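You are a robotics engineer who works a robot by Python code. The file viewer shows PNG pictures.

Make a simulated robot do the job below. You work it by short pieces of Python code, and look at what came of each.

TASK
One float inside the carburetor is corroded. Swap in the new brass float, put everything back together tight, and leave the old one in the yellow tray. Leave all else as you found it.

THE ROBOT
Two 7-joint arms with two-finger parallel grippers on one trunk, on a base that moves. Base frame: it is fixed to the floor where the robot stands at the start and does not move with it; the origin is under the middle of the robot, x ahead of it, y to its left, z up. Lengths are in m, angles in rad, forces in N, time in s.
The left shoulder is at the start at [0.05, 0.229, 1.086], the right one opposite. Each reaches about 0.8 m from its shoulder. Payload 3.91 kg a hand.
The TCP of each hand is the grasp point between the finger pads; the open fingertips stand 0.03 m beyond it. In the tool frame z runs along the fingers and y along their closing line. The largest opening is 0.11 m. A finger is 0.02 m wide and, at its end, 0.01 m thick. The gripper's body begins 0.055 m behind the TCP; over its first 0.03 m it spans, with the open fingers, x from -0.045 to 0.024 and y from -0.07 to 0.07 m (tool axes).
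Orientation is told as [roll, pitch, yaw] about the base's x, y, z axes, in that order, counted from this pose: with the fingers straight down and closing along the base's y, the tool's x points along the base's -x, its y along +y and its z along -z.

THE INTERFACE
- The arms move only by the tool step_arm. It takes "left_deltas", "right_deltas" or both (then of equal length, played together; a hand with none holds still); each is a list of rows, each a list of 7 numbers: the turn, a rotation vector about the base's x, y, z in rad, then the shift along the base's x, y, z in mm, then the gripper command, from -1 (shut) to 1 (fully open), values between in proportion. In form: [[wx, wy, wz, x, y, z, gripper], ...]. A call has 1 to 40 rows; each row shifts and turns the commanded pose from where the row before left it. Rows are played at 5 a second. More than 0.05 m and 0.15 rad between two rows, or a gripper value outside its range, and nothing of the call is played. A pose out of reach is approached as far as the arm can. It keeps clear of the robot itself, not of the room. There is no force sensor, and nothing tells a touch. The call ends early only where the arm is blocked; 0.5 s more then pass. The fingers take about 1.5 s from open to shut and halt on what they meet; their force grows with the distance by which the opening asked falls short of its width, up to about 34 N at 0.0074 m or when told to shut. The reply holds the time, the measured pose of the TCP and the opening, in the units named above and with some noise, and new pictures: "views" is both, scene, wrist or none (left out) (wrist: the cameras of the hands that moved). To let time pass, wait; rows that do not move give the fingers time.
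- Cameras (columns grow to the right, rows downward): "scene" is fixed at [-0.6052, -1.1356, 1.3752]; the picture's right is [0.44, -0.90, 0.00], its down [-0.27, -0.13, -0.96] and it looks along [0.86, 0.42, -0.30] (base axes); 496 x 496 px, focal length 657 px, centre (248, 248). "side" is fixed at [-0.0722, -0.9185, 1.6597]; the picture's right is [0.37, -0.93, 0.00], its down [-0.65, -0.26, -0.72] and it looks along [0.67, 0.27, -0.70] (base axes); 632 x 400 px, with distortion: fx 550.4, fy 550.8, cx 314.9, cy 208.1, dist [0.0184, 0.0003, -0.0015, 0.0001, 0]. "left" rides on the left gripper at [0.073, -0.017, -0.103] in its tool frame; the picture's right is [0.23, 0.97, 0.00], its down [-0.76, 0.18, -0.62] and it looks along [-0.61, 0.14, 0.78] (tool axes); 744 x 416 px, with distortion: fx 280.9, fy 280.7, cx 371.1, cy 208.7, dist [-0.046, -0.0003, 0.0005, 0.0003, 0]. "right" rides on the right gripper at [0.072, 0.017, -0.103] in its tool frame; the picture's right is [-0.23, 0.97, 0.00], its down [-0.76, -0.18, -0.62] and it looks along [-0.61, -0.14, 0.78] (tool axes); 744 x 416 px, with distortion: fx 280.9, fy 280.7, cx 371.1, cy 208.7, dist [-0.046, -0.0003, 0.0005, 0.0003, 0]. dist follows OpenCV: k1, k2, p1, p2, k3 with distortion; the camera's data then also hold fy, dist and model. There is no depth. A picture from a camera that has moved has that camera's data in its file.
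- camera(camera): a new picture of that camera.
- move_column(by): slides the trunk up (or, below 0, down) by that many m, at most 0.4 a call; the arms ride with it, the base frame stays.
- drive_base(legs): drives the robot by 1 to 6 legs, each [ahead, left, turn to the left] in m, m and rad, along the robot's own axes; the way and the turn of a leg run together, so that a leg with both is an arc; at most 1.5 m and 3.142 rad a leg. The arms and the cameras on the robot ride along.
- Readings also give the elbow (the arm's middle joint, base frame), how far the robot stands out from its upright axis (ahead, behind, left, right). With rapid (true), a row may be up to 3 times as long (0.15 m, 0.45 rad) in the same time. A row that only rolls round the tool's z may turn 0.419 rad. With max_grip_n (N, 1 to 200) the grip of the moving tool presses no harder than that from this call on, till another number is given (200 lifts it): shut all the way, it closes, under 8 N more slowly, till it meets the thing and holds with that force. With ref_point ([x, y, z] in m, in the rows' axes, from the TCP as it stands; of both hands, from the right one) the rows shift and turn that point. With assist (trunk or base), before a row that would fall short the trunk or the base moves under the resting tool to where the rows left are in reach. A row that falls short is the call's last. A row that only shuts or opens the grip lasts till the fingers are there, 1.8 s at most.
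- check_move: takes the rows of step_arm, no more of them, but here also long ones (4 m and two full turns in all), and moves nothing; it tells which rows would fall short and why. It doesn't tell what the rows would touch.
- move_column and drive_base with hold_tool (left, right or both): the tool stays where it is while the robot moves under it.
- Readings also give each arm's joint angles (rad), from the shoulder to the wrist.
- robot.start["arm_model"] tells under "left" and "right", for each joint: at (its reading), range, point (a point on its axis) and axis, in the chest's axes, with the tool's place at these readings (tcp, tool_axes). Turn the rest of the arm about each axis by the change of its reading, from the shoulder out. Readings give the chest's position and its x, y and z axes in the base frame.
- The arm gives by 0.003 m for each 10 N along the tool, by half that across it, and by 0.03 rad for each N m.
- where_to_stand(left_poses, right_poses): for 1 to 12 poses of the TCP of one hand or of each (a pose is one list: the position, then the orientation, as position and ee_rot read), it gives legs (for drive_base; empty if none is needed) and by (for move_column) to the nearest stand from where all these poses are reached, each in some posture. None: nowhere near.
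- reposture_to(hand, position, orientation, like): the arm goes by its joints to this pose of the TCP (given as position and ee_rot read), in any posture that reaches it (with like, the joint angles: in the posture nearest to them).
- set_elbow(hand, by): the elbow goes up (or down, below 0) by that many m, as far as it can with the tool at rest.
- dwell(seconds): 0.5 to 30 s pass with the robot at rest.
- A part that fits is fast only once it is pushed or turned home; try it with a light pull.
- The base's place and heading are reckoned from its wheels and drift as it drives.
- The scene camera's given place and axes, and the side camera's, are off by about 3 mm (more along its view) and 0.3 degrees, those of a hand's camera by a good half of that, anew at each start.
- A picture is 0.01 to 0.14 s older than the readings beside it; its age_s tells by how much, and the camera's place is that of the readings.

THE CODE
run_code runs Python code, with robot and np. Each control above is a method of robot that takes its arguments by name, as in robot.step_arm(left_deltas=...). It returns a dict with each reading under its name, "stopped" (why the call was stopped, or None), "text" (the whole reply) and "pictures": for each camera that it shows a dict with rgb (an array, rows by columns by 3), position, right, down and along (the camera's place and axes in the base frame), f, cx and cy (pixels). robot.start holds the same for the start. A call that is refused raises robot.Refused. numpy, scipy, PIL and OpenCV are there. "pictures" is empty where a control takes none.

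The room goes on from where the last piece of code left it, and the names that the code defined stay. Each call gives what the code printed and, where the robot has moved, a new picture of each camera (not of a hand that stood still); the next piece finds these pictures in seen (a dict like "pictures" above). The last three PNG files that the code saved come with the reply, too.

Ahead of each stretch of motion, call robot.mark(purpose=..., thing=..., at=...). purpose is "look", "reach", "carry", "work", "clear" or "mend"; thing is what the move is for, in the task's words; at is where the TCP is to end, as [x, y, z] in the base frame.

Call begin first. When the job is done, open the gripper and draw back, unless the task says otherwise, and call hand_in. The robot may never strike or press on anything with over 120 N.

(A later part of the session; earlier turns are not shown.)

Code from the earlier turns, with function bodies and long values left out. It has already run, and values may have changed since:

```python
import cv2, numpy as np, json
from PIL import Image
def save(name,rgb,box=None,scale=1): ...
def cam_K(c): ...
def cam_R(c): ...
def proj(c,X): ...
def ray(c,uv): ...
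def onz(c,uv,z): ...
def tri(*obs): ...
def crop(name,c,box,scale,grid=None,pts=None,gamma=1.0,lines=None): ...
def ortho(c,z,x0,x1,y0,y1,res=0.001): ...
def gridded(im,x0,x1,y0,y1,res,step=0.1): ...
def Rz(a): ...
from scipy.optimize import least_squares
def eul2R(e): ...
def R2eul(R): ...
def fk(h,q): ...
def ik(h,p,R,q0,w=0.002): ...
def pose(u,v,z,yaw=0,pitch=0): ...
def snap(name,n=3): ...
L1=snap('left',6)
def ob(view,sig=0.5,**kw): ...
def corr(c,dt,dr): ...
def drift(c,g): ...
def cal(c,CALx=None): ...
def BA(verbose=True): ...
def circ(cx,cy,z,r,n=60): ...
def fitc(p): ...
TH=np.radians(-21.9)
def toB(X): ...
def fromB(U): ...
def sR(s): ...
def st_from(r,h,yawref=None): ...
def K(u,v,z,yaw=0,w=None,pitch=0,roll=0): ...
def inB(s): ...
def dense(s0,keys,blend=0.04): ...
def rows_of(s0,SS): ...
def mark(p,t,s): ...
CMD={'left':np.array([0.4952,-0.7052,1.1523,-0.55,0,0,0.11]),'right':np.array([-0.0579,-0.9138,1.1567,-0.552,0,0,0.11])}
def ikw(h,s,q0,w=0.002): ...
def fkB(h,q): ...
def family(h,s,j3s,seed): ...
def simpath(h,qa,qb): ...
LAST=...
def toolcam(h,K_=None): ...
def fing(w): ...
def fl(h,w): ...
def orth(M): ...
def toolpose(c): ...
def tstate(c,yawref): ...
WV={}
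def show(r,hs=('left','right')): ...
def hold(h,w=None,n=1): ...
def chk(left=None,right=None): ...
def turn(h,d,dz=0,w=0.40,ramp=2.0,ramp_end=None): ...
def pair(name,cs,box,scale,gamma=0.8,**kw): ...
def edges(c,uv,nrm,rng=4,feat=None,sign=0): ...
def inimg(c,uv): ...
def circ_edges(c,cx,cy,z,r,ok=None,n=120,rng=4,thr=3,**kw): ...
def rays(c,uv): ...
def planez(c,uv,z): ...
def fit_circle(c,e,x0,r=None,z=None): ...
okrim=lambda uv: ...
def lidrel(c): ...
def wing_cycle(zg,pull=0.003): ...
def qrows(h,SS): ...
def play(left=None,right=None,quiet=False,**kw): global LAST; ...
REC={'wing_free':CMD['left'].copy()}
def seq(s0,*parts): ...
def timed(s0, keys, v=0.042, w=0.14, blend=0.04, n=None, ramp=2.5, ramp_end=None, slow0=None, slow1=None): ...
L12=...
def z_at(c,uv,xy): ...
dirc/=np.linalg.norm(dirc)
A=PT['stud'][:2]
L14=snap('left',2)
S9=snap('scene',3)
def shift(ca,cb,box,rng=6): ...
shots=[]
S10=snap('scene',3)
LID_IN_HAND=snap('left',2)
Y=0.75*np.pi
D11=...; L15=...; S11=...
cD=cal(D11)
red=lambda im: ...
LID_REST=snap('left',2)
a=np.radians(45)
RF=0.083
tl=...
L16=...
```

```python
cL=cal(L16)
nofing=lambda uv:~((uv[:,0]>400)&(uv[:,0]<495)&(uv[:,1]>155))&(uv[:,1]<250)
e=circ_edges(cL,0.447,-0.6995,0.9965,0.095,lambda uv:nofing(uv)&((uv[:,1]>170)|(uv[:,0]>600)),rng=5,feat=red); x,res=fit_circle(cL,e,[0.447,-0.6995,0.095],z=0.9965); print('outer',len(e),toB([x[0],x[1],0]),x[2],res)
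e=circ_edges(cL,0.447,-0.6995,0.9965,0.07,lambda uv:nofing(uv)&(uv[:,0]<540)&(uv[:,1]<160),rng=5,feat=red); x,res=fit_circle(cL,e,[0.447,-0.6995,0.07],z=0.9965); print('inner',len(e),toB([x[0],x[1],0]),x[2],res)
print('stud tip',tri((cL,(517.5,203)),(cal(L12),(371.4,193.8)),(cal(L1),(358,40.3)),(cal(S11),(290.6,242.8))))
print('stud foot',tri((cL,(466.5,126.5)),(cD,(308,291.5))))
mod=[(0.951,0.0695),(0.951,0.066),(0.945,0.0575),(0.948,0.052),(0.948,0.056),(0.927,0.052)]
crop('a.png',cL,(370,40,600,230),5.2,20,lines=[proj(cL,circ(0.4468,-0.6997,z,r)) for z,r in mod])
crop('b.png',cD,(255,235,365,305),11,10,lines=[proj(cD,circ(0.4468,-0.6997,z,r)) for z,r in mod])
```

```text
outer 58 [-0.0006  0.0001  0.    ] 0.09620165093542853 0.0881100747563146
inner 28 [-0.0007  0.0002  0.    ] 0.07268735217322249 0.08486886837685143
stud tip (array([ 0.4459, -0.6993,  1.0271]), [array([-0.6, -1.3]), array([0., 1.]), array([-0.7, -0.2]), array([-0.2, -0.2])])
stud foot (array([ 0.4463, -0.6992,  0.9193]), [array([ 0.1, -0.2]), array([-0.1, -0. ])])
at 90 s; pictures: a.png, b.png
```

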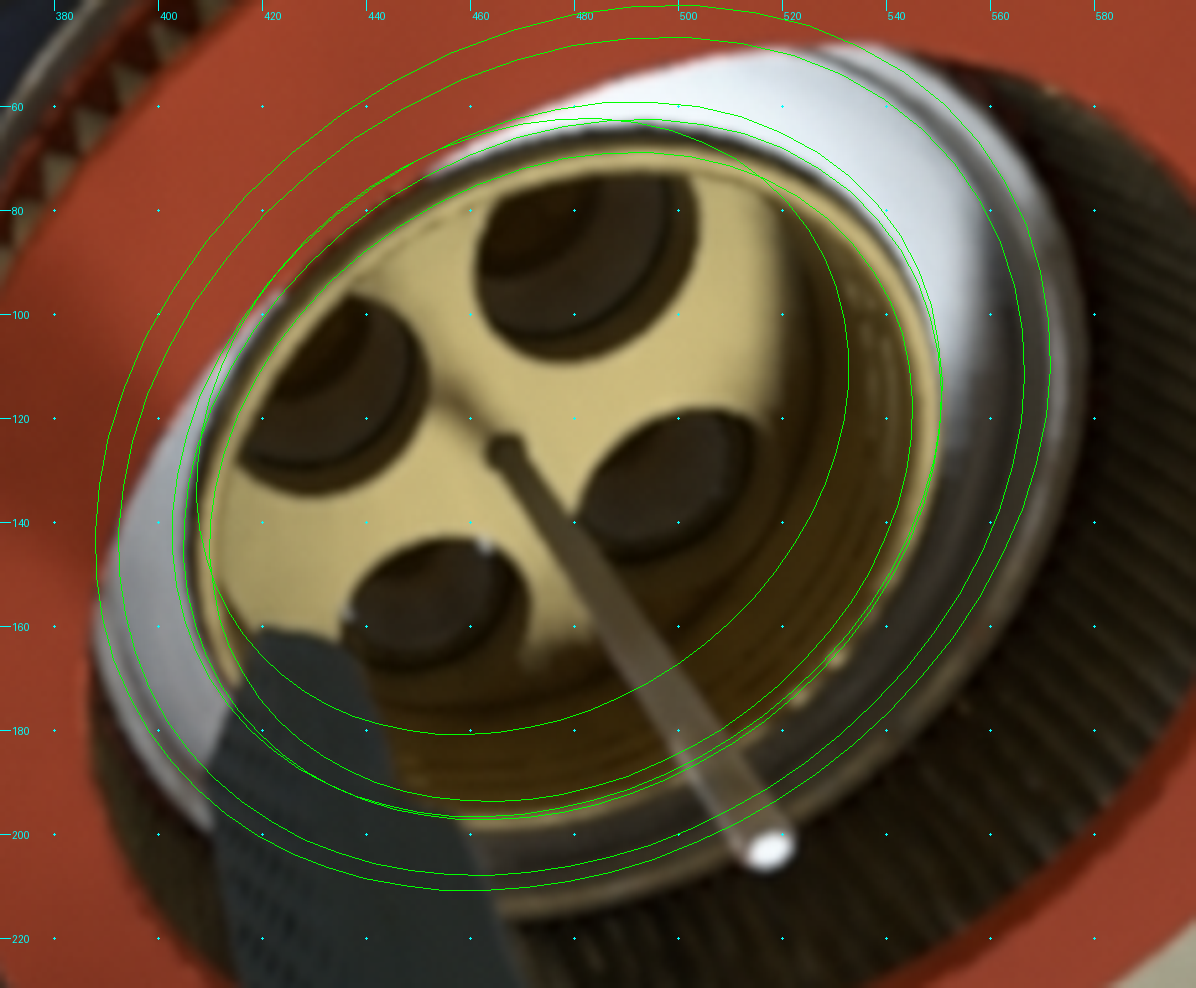

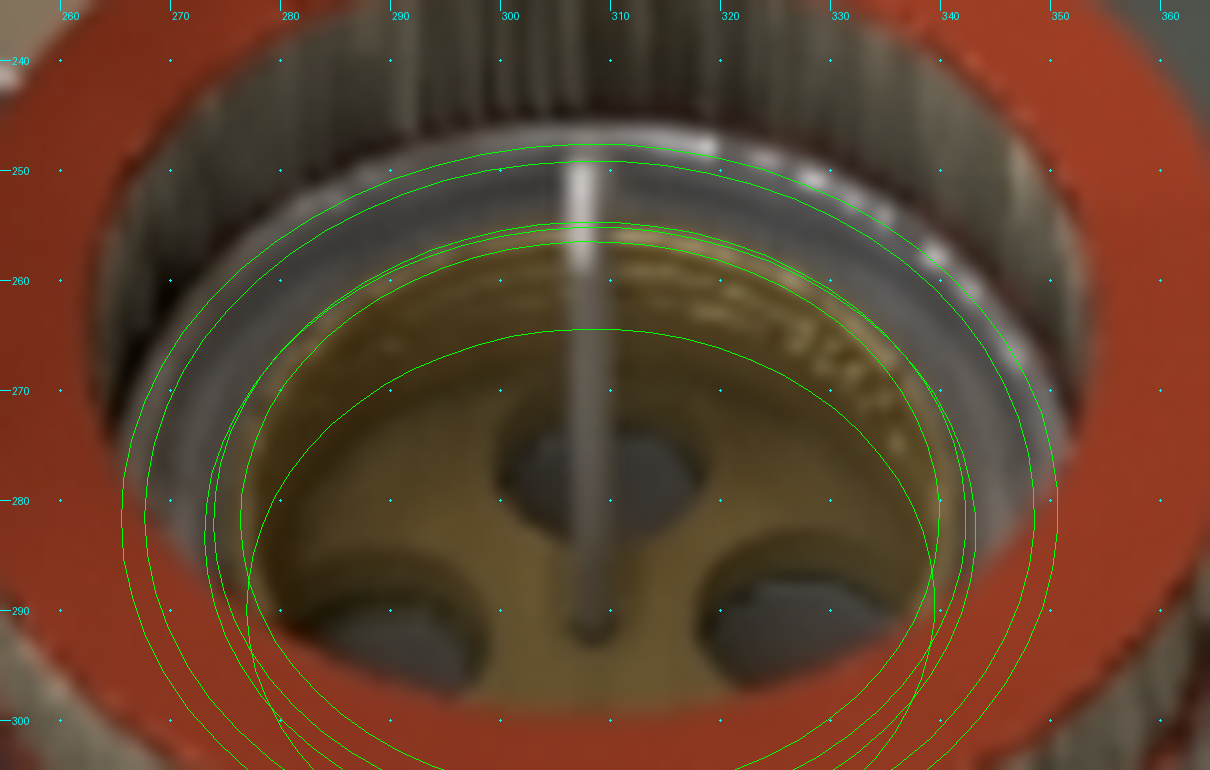

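```python
g=K(0.0583,0.0587,0.991,Y)
play(left=timed(CMD['left'],[g],v=0.022,ramp=1.5,slow1=(0.006,0.008)))
F_OPEN=snap('left',2)
play(left=hold('left',0.0),max_grip_n=25); REC['filter_home']=CMD['left'].copy(); F_GRIP=snap('left',2)
if 0.018<LAST['left_width']<0.028:
    mark('carry','air filter ring',K(0.165+0.0589,0.232+0.0587,0.869))
    s=CMD['left'].copy(); s[2]+=0.02
    play(left=timed(CMD['left'],[s],v=0.006,ramp=1.5,ramp_end=1))
    F_UP=snap('left',2); S12=snap('scene',3)
    pair('b.png',[S11,S12],(228,212,352,322),5,gamma=1)
    Image.fromarray(np.concatenate([F_GRIP['rgb'],F_UP['rgb']],0)).save('a.png')
```

```text
t91.1 left cmdB [0.0583 0.0587 0.991  2.3562 0.     0.    ] w 0.0462 | read err mm [-0.1  0.3 -1.2] mrad [-4.  3. -4.] | cam err [-0.4  0.9 -0.2] [-4.  4. -5.]
     q [1.738, 0.309, -1.815, 1.728, -1.44, 1.363, 0.764] elb [0.04 0.35 1.24]
t92.6 left cmdB [0.0583 0.0587 0.991  2.3562 0.     0.    ] w 0.0211 | read err mm [-0.2  0.2 -1.3] mrad [ 3.  4. -4.] | cam err [-1.3  0.3 -0.3] [ 5.  4. -4.]
     q [1.738, 0.309, -1.815, 1.728, -1.442, 1.361, 0.771] elb [0.04 0.35 1.24]
t94.0 left cmdB [0.0583 0.0587 1.011  2.3562 0.     0.    ] w 0.0211 | read err mm [1.  1.5 0.3] mrad [ 3.  4. -4.] | cam err [-0.7  0.2  1.3] [ 3.  6. -3.]
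     q [1.768, 0.314, -1.787, 1.73, -1.405, 1.396, 0.766] elb [0.04 0.35 1.25]
at 94 s; pictures: scene, left, side, b.png, a.png
```

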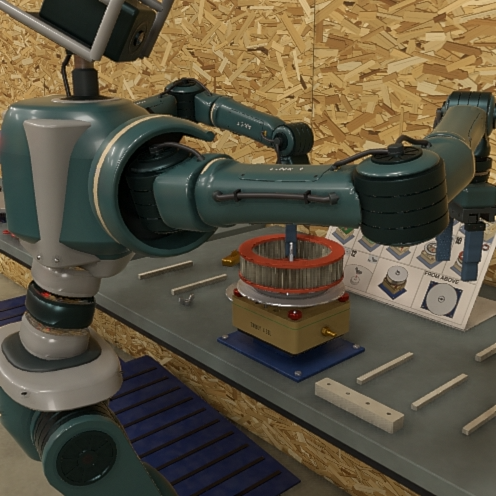

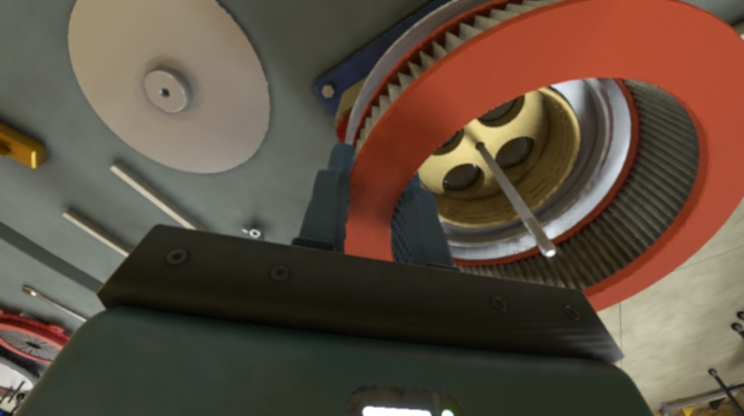

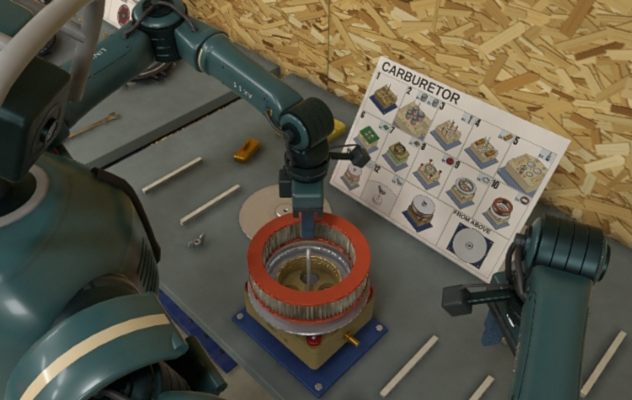

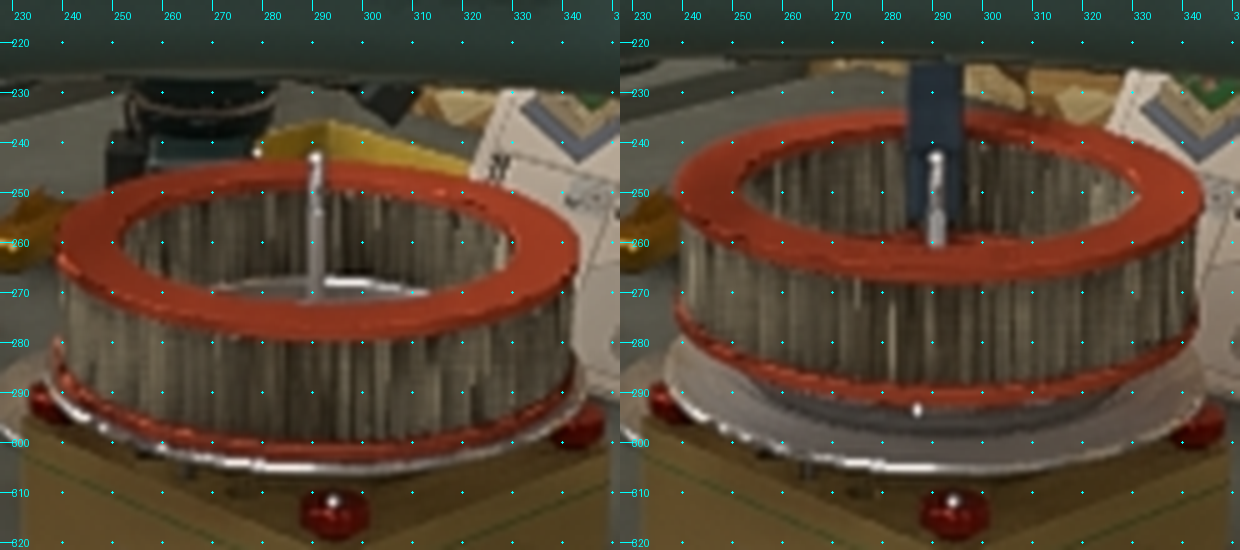

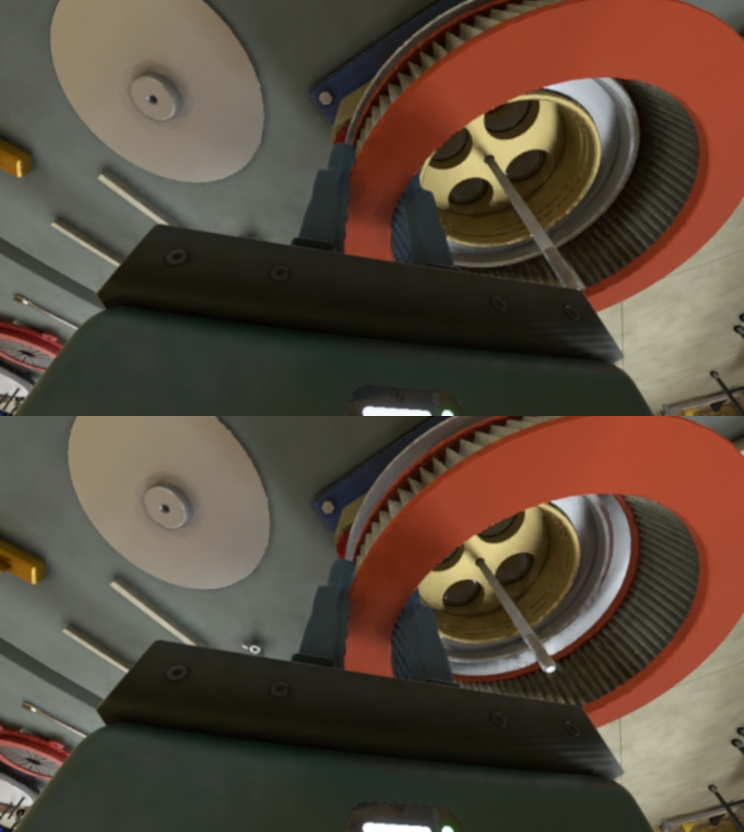

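```python
tl=timed(CMD['left'],[K(0.0583,0.0587,1.115,Y),K(0.22,0.285,1.10,Y),K(0.2239,0.2907,0.97,Y),K(0.2239,0.2907,0.8685,Y)],v=0.035,blend=[0.035,0.04,0.03],slow1=(0.008,0.005),ramp=2)
print(len(tl))
if chk(left=tl):
    play(left=tl); F_DOWN=snap('left',2)
    S13=snap('scene',4); D13=snap('side',4)
    crop('a.png',S13,(215,225,365,335),8,10)
    crop('b.png',D13,(225,160,395,360),5.5,10)
    Image.fromarray(np.concatenate([F_UP['rgb'],F_DOWN['rgb']],0)).save('c.png')
```

```text
21
t98.6 left cmdB [0.2239 0.2907 0.8685 2.3562 0.     0.    ] w 0.0211 | read err mm [ 0.8  0.7 -0.4] mrad [ 3.  4. -4.] | cam err [ 1.3  0.4 -0.7] [ 3.  4. -3.]
     q [1.485, 0.691, -1.878, 1.265, -1.527, 1.211, -0.037] elb [0.   0.47 1.16]
at 99 s; pictures: scene, left, side, a.png, b.png, c.png
```

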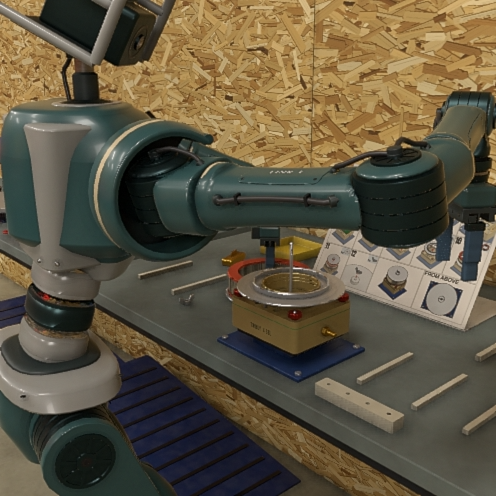

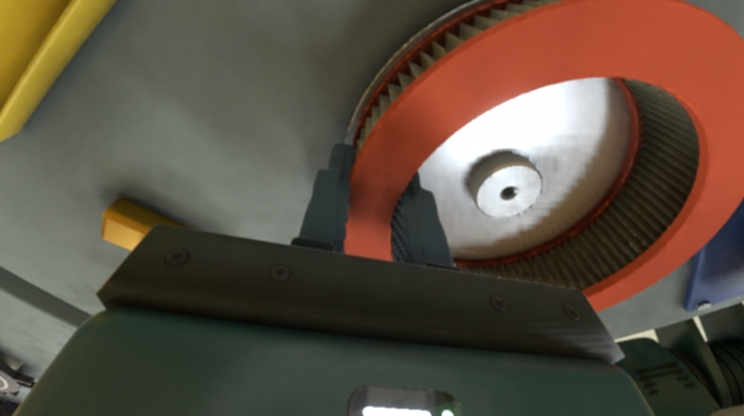

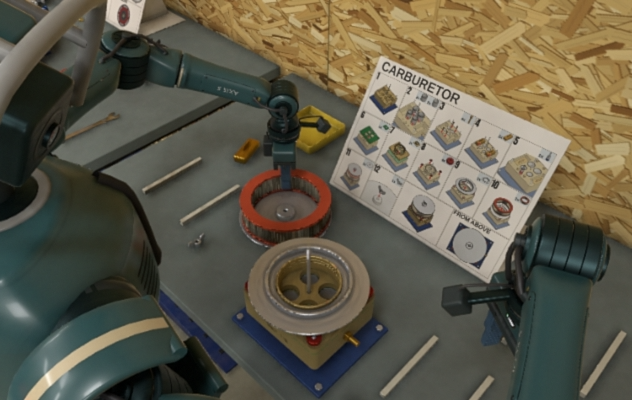

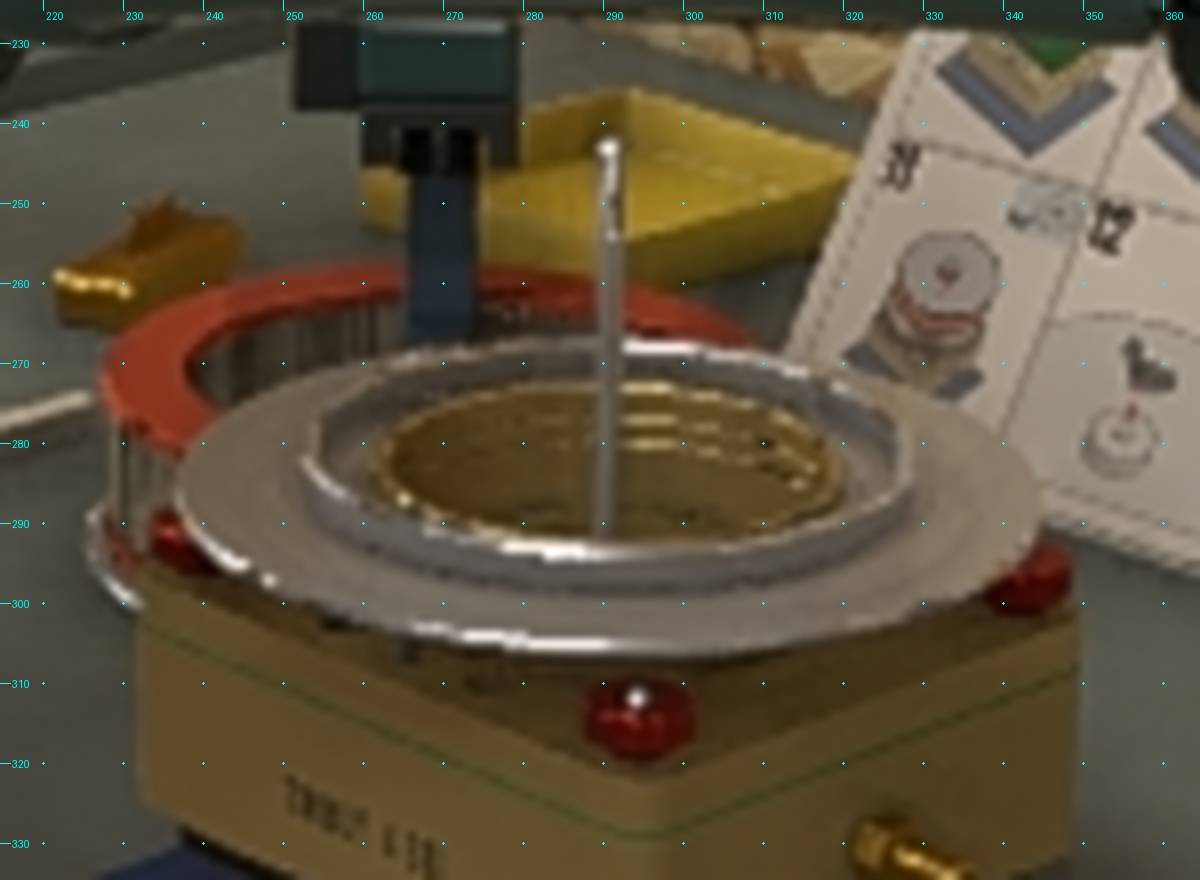

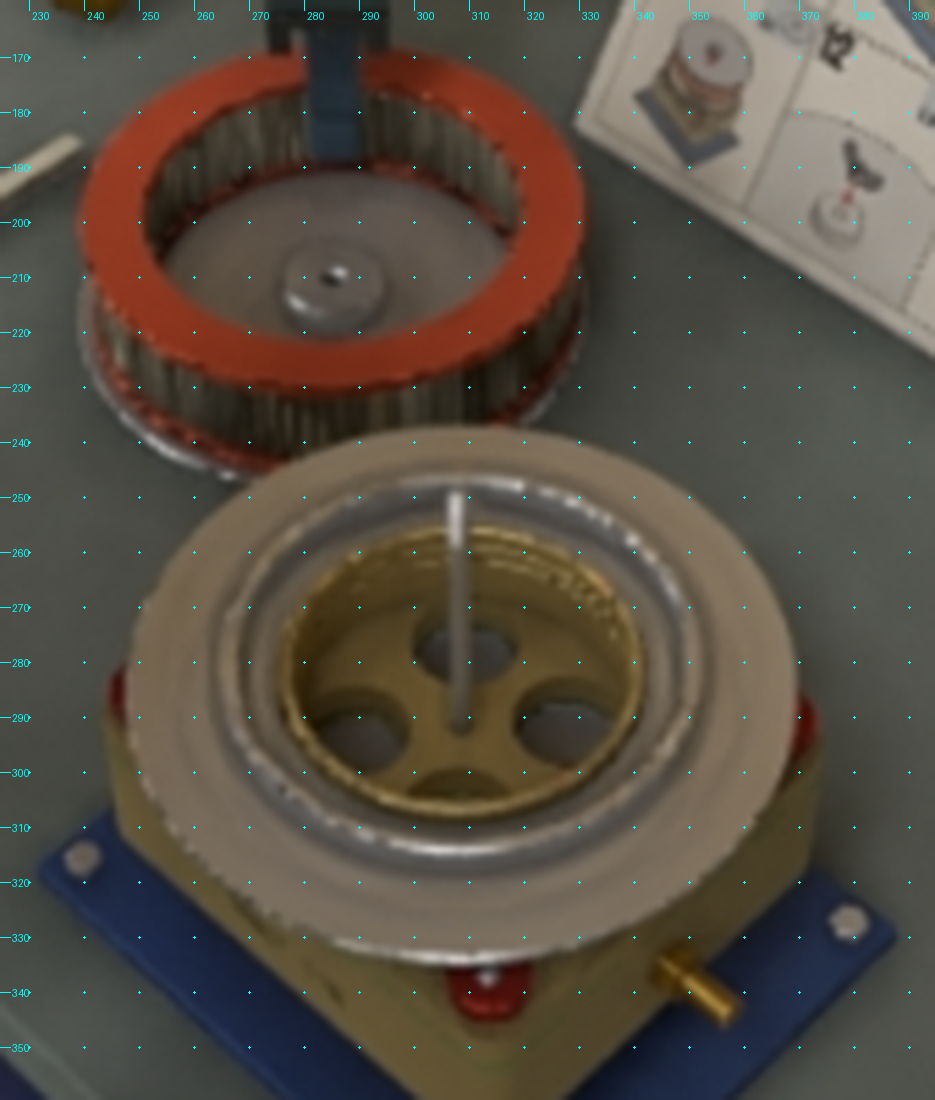

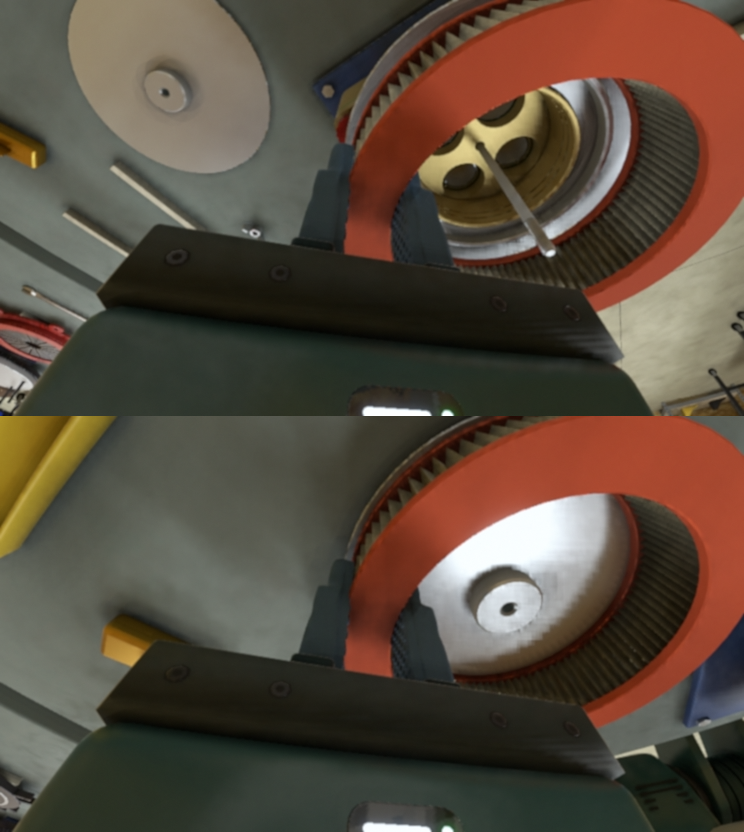

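```python
mark('clear','air filter ring',K(0.2239,0.2907,0.95))
play(left=hold('left',0.046)); REC['filter_rest']=CMD['left'].copy(); F_REST=snap('left',2)
print(shift(F_DOWN,F_REST,(600,60,700,130)),shift(F_DOWN,F_REST,(480,160,545,220)))
RB=0.069
tl=timed(CMD['left'],[K(0.2239,0.2907,0.99,Y),K(0.09,0.10,1.045,Y,0.014),K(RB*np.cos(a),RB*np.sin(a),1.008,Y)],blend=[0.05,0.03],slow0=(0.02,0.016))
if chk(left=tl):
    mark('reach','air cleaner base',K(RB*np.cos(a),RB*np.sin(a),0.976)); play(left=tl)
    L17=snap('left',3); crop('a.png',L17,(290,10,640,290),3.5,20)
```

```text
t99.4 left cmdB [0.2239 0.2907 0.8685 2.3562 0.     0.    ] w 0.0463 | read err mm [ 0.9  0.7 -0.3] mrad [ 3.  4. -4.] | cam err [ 1.3  0.4 -0.6] [ 3.  4. -3.]
     q [1.485, 0.691, -1.876, 1.265, -1.527, 1.211, -0.038] elb [0.   0.47 1.16]
(array([-0.44,  0.18]), 0.97) (array([-0.03, -0.05]), 1.0)
t102.6 left cmdB [0.0488 0.0488 1.008  2.3562 0.     0.    ] w 0.015 | read err mm [ 1.9 -0.6  1.3] mrad [ 5.  2. -2.] | cam err [ 0.9 -0.2  1.5] [ 5. -1. -5.]
     q [1.754, 0.284, -1.77, 1.731, -1.419, 1.403, 0.805] elb [0.03 0.34 1.25]
at 103 s; pictures: scene, left, side, a.png
```

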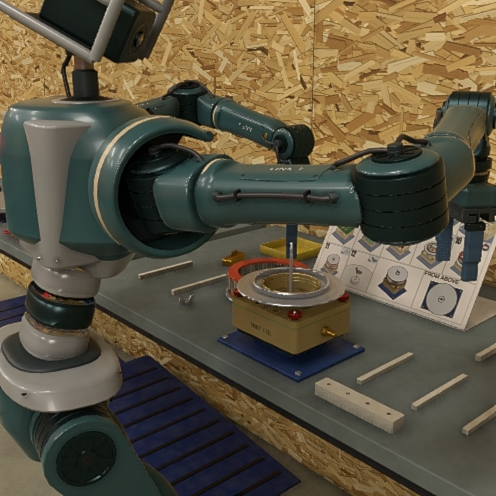

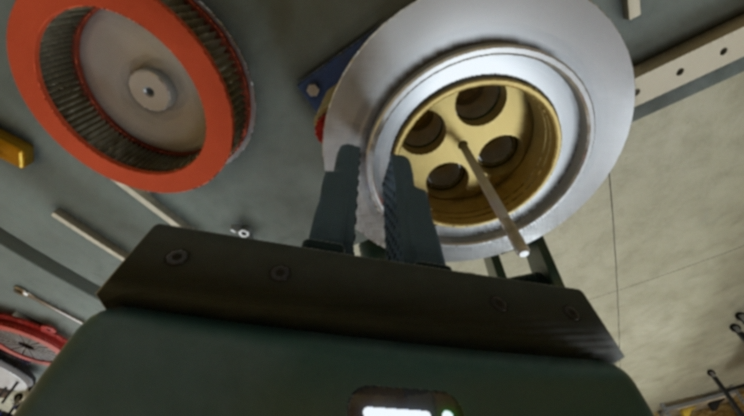

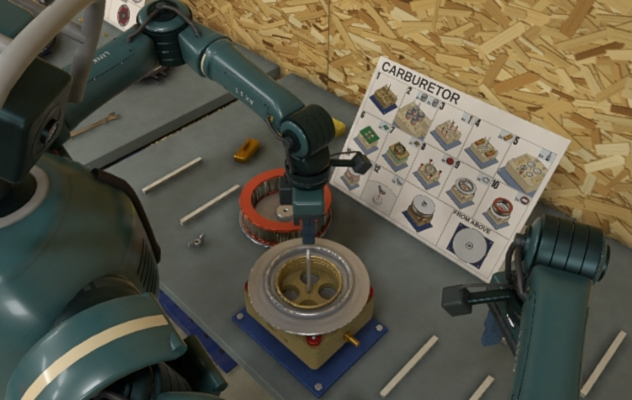

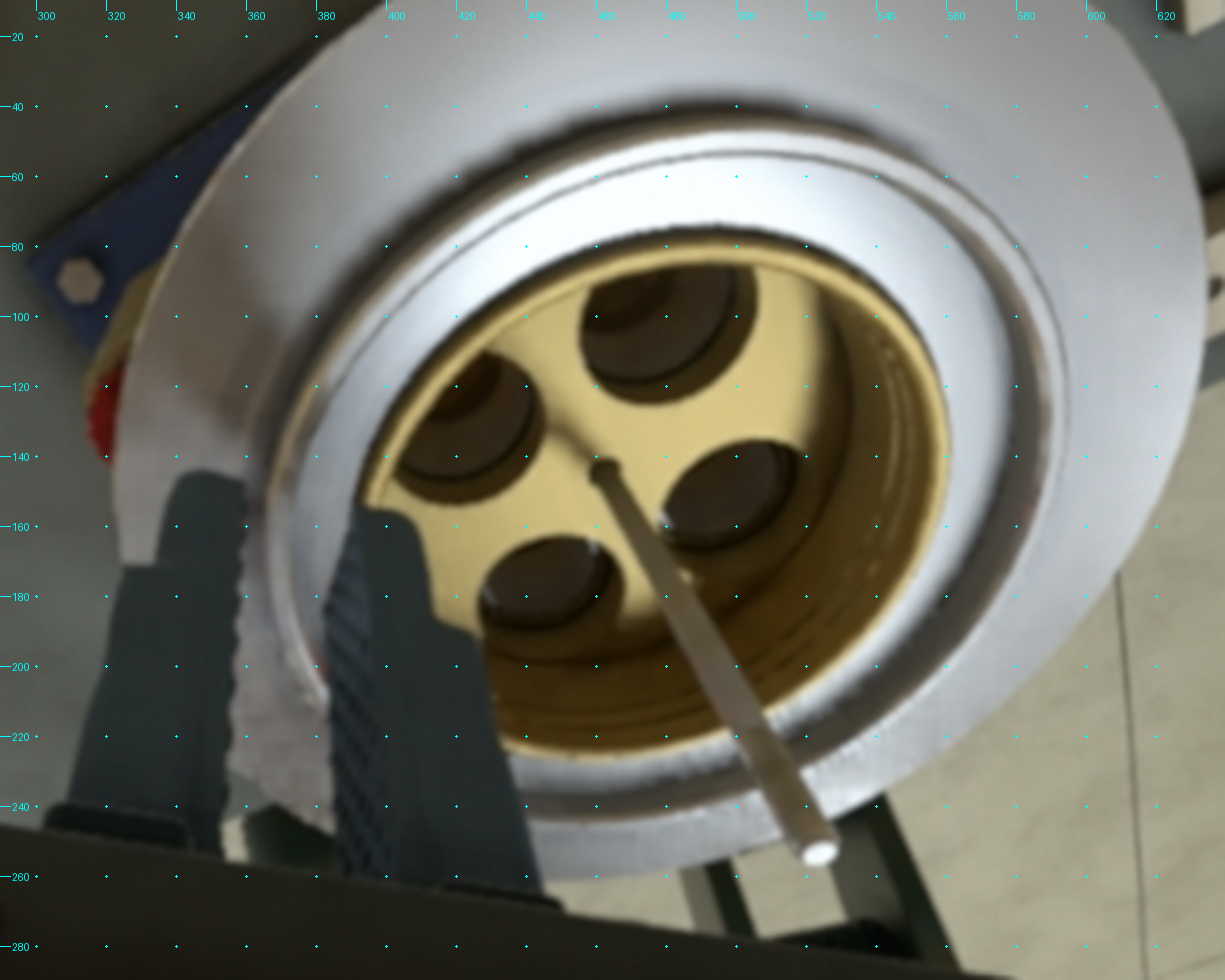

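```python
cL=cal(L17)
e=circ_edges(cL,0.4465,-0.6995,0.9465,0.1,lambda uv:(uv[:,1]<235)&~((uv[:,0]<400)&(uv[:,1]>100))&~((uv[:,0]>490)&(uv[:,0]<545)&(uv[:,1]>200)),rng=6); x,res=fit_circle(cL,e,[0.447,-0.6995,0.946],r=0.1); print('plate',len(e),toB(x),res)
cx,cy=x[:2]
def conc(c,pts,cx,cy):
    f=lambda y:(np.linalg.norm(planez(c,pts,y[0])[:,:2]-[cx,cy],axis=1)-y[1])*1000
    s=least_squares(f,[0.95,0.06],x_scale=1e-3); return s.x,s.fun.round(1)
print('ring top inner',conc(cL,[(500,52.8),(440,70.5),(400,101),(540,60),(580,103),(585,135),(560,198),(480,239)],cx,cy))
print('ring top outer',conc(cL,[(500,46.5),(440,63.5),(560,63),(590,103),(595,130),(570,192),(460,244.5)],cx,cy))
print('ring foot inner',conc(cL,[(577,120),(572,160),(550,194),(520,215),(460,233)],cx,cy))
print('collar inner',conc(cL,[(490,85),(440,104),(530,93),(556,135),(540,186),(460,223)],cx,cy))
print('collar outer',conc(cL,[(490,79.5),(440,96),(535,89),(560.5,135),(542,189),(460,226)],cx,cy))
print('stud tip',toB(tri((cL,(523.8,253.3)),(cal(L12),(371.4,193.8)),(cal(L16),(517.5,203)))[0]),'foot',toB(tri((cL,(462.5,144.5)),(cal(D13),(308,291.5)),(cal(L16),(466.5,126.5)))[0]))
cS=cal(S13)
print('scene: ring front top',z_at(cS,(291,293.3),A+dirc*0.069),'ring foot',z_at(cS,(291,299),A+dirc*0.071),'plate front',z_at(cS,(291,304.3),A+dirc*0.1),z_at(cS,(291,306.5),A+dirc*0.1),'ring back top',z_at(cS,(295,267.5),A-dirc*0.069),'collar back',z_at(cS,(295,272.8),A-dirc*0.053))
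```

```text
plate 47 [ 0.0007 -0.0001  0.9464] 0.09531532967693712
ring top inner (array([0.9555, 0.067 ]), array([ 0.6, -0.3, -0.1,  0.5, -0.8, -0.6,  2.4, -1.7]))
ring top outer (array([0.9562, 0.0705]), array([ 0.1, -0.5, -0.1,  0.1,  1.1,  1.5, -2.2]))
ring foot inner (array([0.9461, 0.0674]), array([-0.5,  1.2,  1.9, -0.7, -1.9]))
collar inner (array([0.9523, 0.0507]), array([ 0.4, -1.3,  1.1,  0.5,  1. , -1.7]))
collar outer (array([0.9519, 0.0538]), array([ 0. , -0.6,  0.8,  0. ,  1.2, -1.5]))
stud tip [-0.0007 -0.0005  1.0278] foot [-0.0005 -0.0002  0.919 ]
scene: ring front top 0.9559659315630371 ring foot 0.9461288927360427 plate front 0.948130879822253 0.9441066379001168 ring back top 0.9555975979413922 collar back 0.9504156427705044
at 103 s; pictures: none, as the robot has not moved
```

```python
def tiprel(c,X,zt=0.03):
    p,Rt=toolpose(c); tip=p+Rt@[0,0,zt]; return (tip-np.array(X))@Rz(TH),Rt
def plate_fit(c,guess=(0.447,-0.6995,0.9465),ok=None):
    cc=cal(c); ok=ok or (lambda uv:(uv[:,1]<235)&~((uv[:,0]<400)&(uv[:,1]>100))&~((uv[:,0]>490)&(uv[:,0]<600)&(uv[:,1]>200)))
    e=circ_edges(cc,*guess,0.1,ok,rng=6); x,res=fit_circle(cc,e,list(guess),r=0.1)
    d,_=tiprel(c,x); print('  plate',toB(x),len(e),res.round(2),'tip rel',(d*1000).round(2),'r',(np.hypot(*d[:2])*1000).round(2)); return x,d
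x,d=plate_fit(L17)
want=0.0691*np.array([np.cos(a),np.sin(a)]); dd=want-d[:2]; print(dd)
g=CMD['left'].copy(); g[:3]+=Rz(TH)@np.r_[dd,0]; g[2]=0.9885; g[6]=0.008
tl=timed(CMD['left'],[g],v=0.008,ramp=1.2); tl[:,6]=0.008
play(left=tl); L18=snap('left',3); x,d=plate_fit(L18)
crop('a.png',L18,(320,100,440,230),8,10)
```

```text
plate [ 0.0006 -0.      0.9465] 40 0.08 tip rel [49.13 48.67 32.94] r 69.15
[-0.0003  0.0002]
t103.8 left cmdB [0.0485 0.049  0.9885 2.3562 0.     0.    ] w 0.0082 | read err mm [1.3 0.7 0.5] mrad [ 5.  2. -2.] | cam err [-0.6  1.1  0.9] [ 4.  0. -2.]
     q [1.721, 0.283, -1.794, 1.733, -1.456, 1.372, 0.81] elb [0.03 0.34 1.23]
  plate [-0.0012  0.0008  0.9471] 39 0.09 tip rel [49.13 49.35 12.28] r 69.64
at 104 s; pictures: scene, left, side, a.png
```

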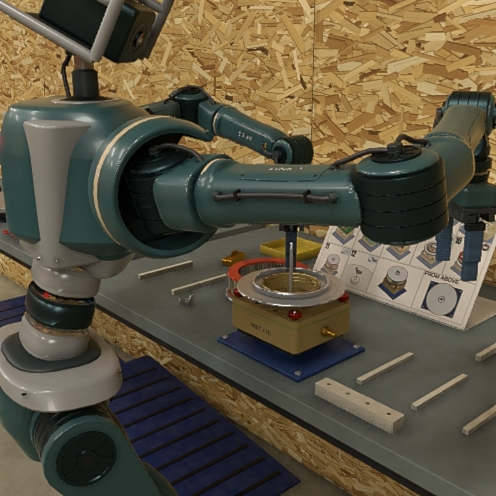

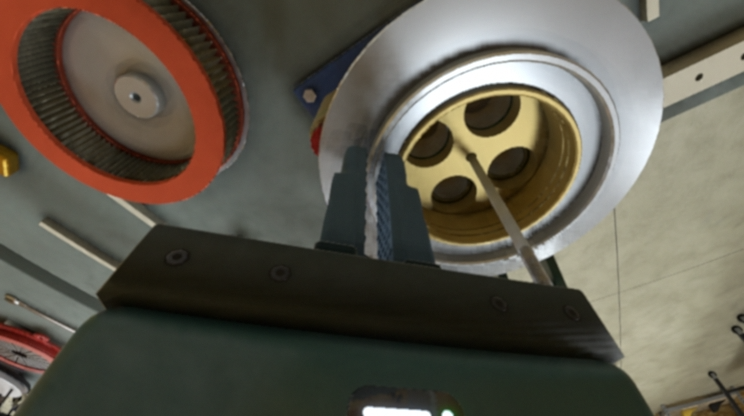

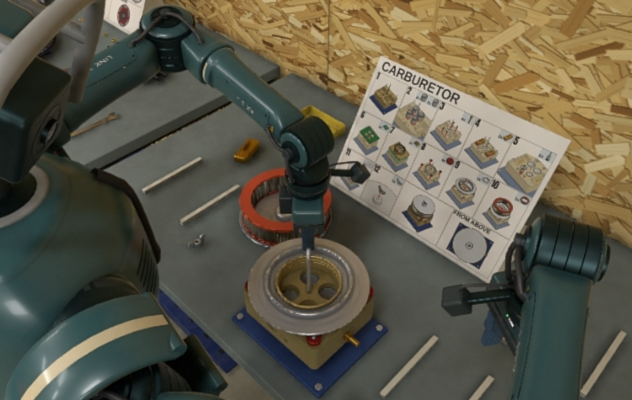

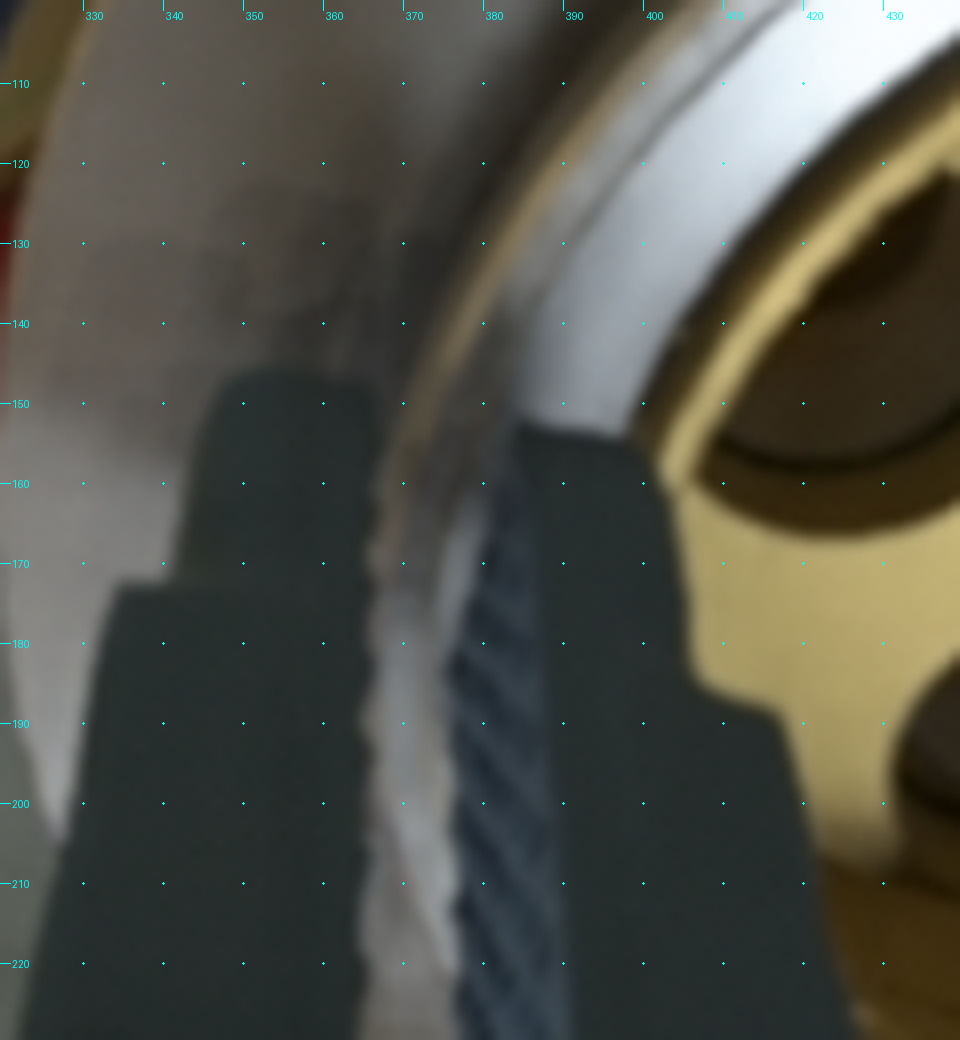

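```python
g=CMD['left'].copy(); g[:3]+=Rz(TH)@np.r_[-0.0003,-0.0005,0]; g1=g.copy(); g1[2]-=0.003; g[2]-=0.0128
play(left=timed(CMD['left'],[g1,g],v=0.004,ramp=1,blend=0)); L19=snap('left',2); x,d=plate_fit(L19)
if d[2]<0.002:
    play(left=hold('left',0.0),max_grip_n=200); REC['base_home']=CMD['left'].copy(); B_GRIP=snap('left',2); x,d=plate_fit(B_GRIP)
    pair('a.png',[L19,B_GRIP],(320,100,440,230),5)
else: crop('a.png',L19,(320,100,440,230),8,10)
```

```text
t105.1 left cmdB [0.0482 0.0485 0.9757 2.3562 0.     0.    ] w 0.0082 | read err mm [ 0.9 -0.3 -1.3] mrad [ 5.  2. -2.] | cam err [-0.3  0.1  0.9] [ 4.  1. -3.]
     q [1.698, 0.278, -1.812, 1.73, -1.478, 1.353, 0.815] elb [0.04 0.35 1.23]
  plate [-0.0007 -0.0002  0.9474] 40 0.09 tip rel [48.64 48.85 -0.8 ] r 68.94
t105.7 left cmdB [0.0482 0.0485 0.9757 2.3562 0.     0.    ] w 0.0023 | read err mm [ 0.5 -0.5 -1.3] mrad [ 3.  2. -2.] | cam err [-0.7 -0.2  0.9] [ 3.  1. -2.]
     q [1.698, 0.276, -1.81, 1.73, -1.478, 1.353, 0.815] elb [0.04 0.35 1.23]
  plate [-0.0006 -0.0002  0.9474] 39 0.09 tip rel [48.09 48.5  -0.76] r 68.3
at 106 s; pictures: scene, left, side, a.png
```

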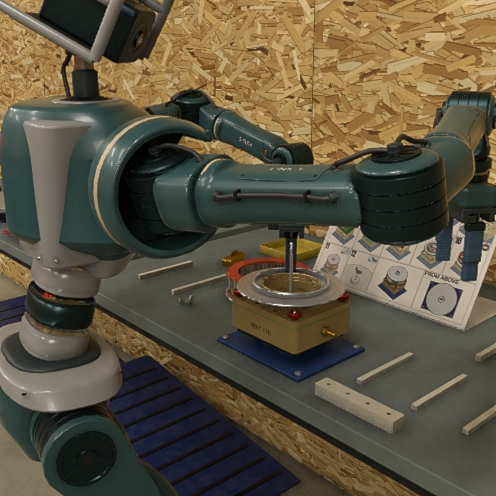

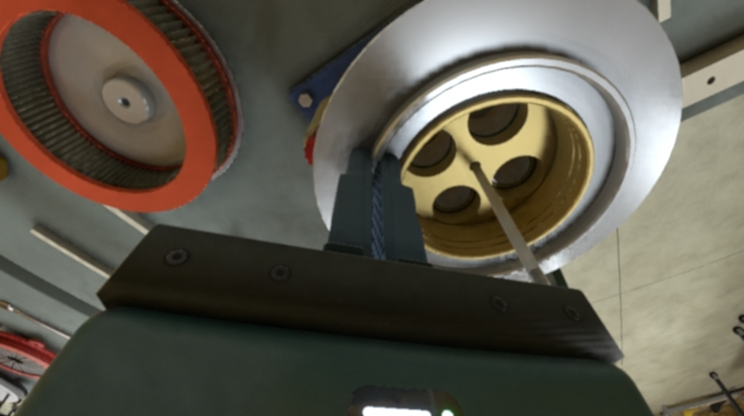

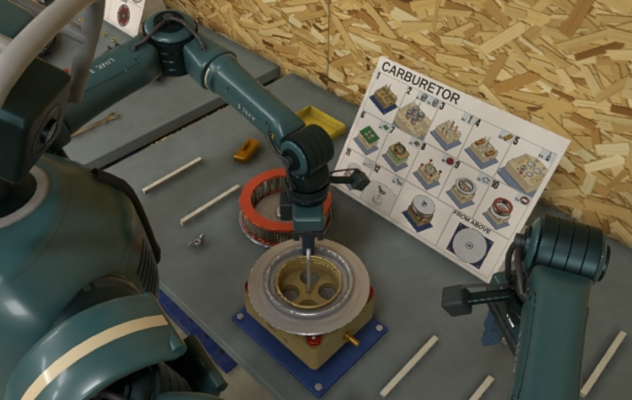

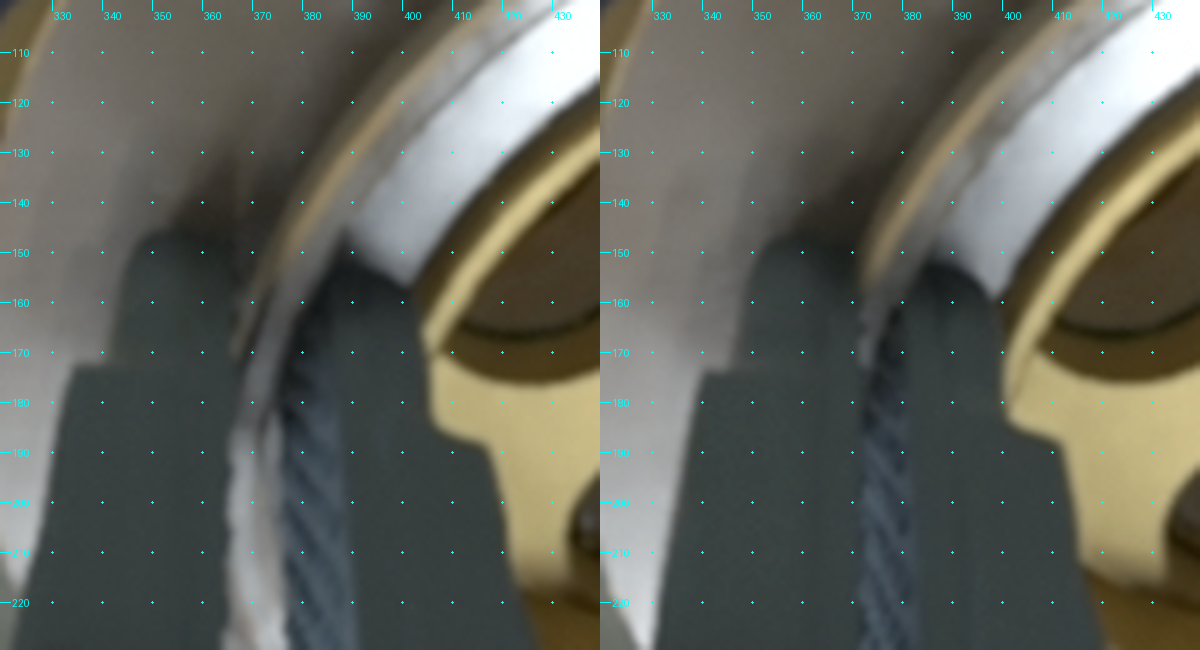

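```python
def ring_pose_in_tool(c,guess,r=0.1,ok=None,rng=6):
    # full pose (centre+tilt) of a circle of known radius, relative to the tool, in bench-aligned axes
    cc=cal(c); e=circ_edges(cc,*guess,r,ok,rng=rng); v=rays(cc,e); o=np.array(cc['position'])
    def f(x):
        n=np.array([x[3],x[4],1.]); t=((x[:3]-o)@n)/(v@n); return (np.linalg.norm(o+v*t[:,None]-x[:3],axis=1)-r)*1000
    s=least_squares(f,list(guess)+[0,0],x_scale=1e-3,loss='soft_l1',f_scale=.3); return s.x,np.median(abs(s.fun))
mark('carry','air cleaner base',K(0.119,0.487,0.864))
s=CMD['left'].copy(); s[2]+=0.014
play(left=timed(CMD['left'],[s],v=0.004,ramp=1.5,ramp_end=1))
B_UP=snap('left',2); S14=snap('scene',3)
print(shift(B_GRIP,B_UP,(610,110,650,170),8),shift(B_GRIP,B_UP,(660,40,700,70),8))
pair('b.png',[S13,S14],(228,232,352,322),5,gamma=1)
Image.fromarray(np.concatenate([B_GRIP['rgb'],B_UP['rgb']],0)).save('a.png')
```

```text
t107.0 left cmdB [0.0482 0.0485 0.9897 2.3562 0.     0.    ] w 0.0025 | read err mm [ 1.   0.9 -0.3] mrad [ 5.  2. -2.] | cam err [-0.6  0.6  0.4] [ 6.  2. -3.]
     q [1.721, 0.284, -1.791, 1.735, -1.456, 1.375, 0.81] elb [0.04 0.34 1.24]
(array([-2.83, -2.3 ]), 0.95) (array([-5.76, -6.49]), 0.96)
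at 107 s; pictures: scene, left, side, b.png, a.png
```

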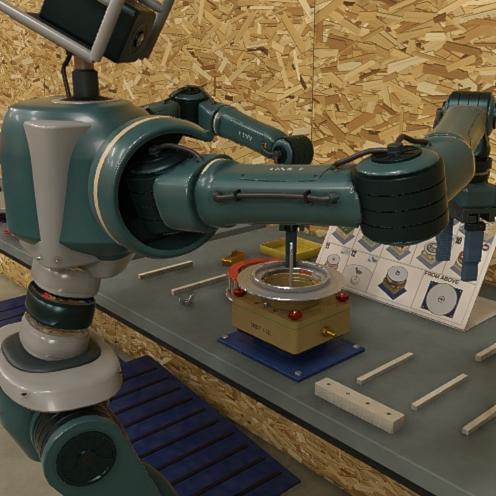

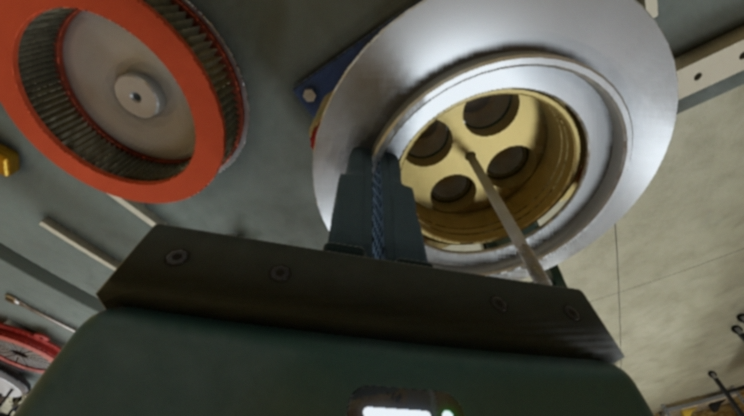

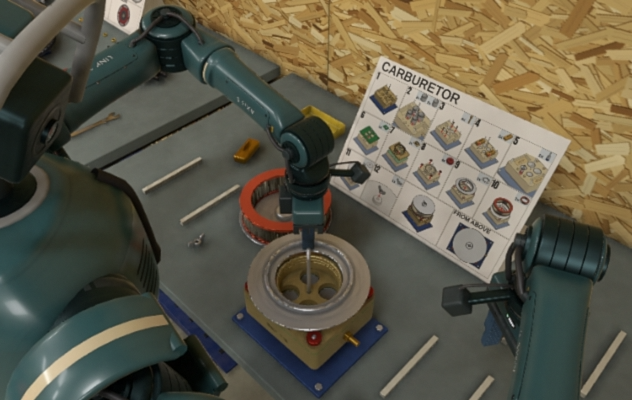

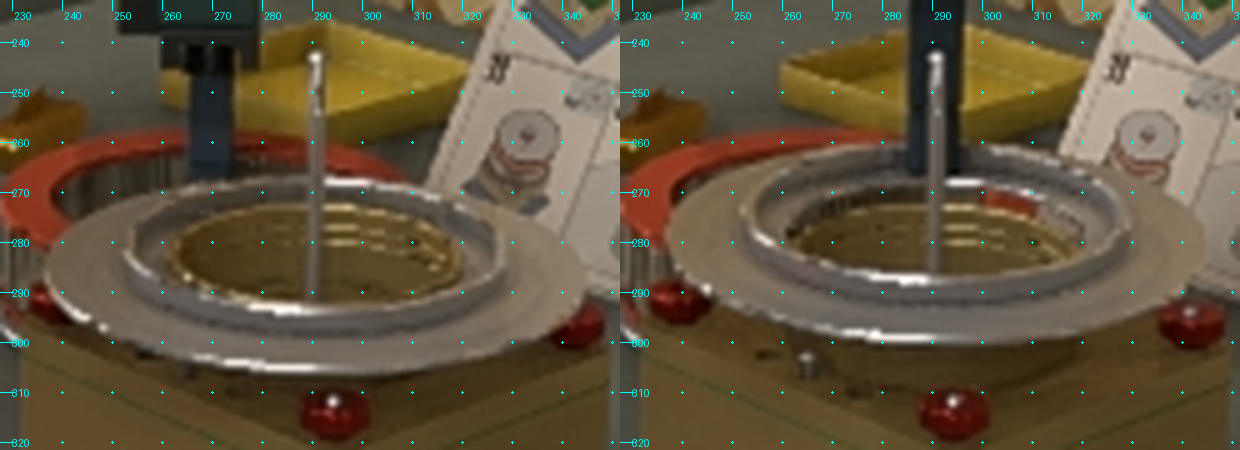

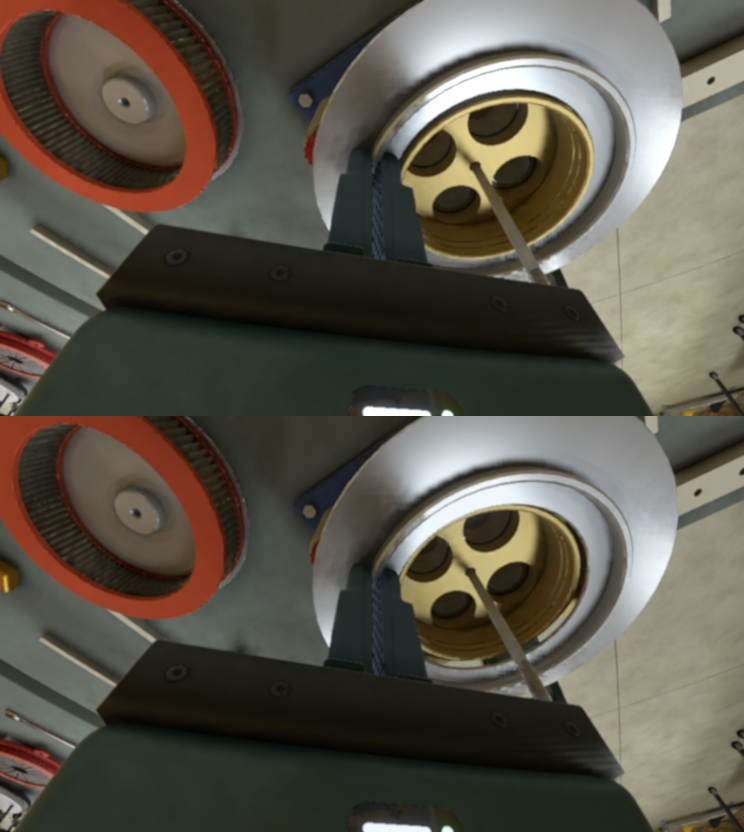

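```python
s=CMD['left'].copy(); s[2]=1.088
play(left=timed(CMD['left'],[s],v=0.022,ramp=2,ramp_end=2))
B_HI=snap('left',2); d,q=shift(B_UP,B_HI,(605,105,645,165),8); print(d,q)
if np.abs(d).max()<1.5:
    tl=timed(CMD['left'],[K(0.113,0.46,1.085,Y),K(0.119,0.487,0.96,Y),K(0.119,0.487,0.8635,Y)],v=0.036,blend=[0.09,0.03],slow1=(0.012,0.005),ramp=3)
    if chk(left=tl):
        play(left=tl); B_DOWN=snap('left',2); print(shift(B_GRIP,B_DOWN,(610,110,650,170),8))
S15=snap('scene',4); D15=snap('side',4)
crop('a.png',S15,(220,235,365,345),8,10)
crop('b.png',D15,(230,230,390,380),7,10)
```

```text
t108.8 left cmdB [0.0482 0.0485 1.088  2.3562 0.     0.    ] w 0.0025 | read err mm [-0.3  0.9 -1.2] mrad [ 5.  2. -2.] | cam err [-0.5  0.9  1.2] [ 5.  4. -2.]
     q [1.866, 0.295, -1.656, 1.7, -1.29, 1.539, 0.775] elb [0.03 0.35 1.28]
[-1.17 -2.95] 0.8
at 109 s; pictures: scene, left, side, a.png, b.png
```

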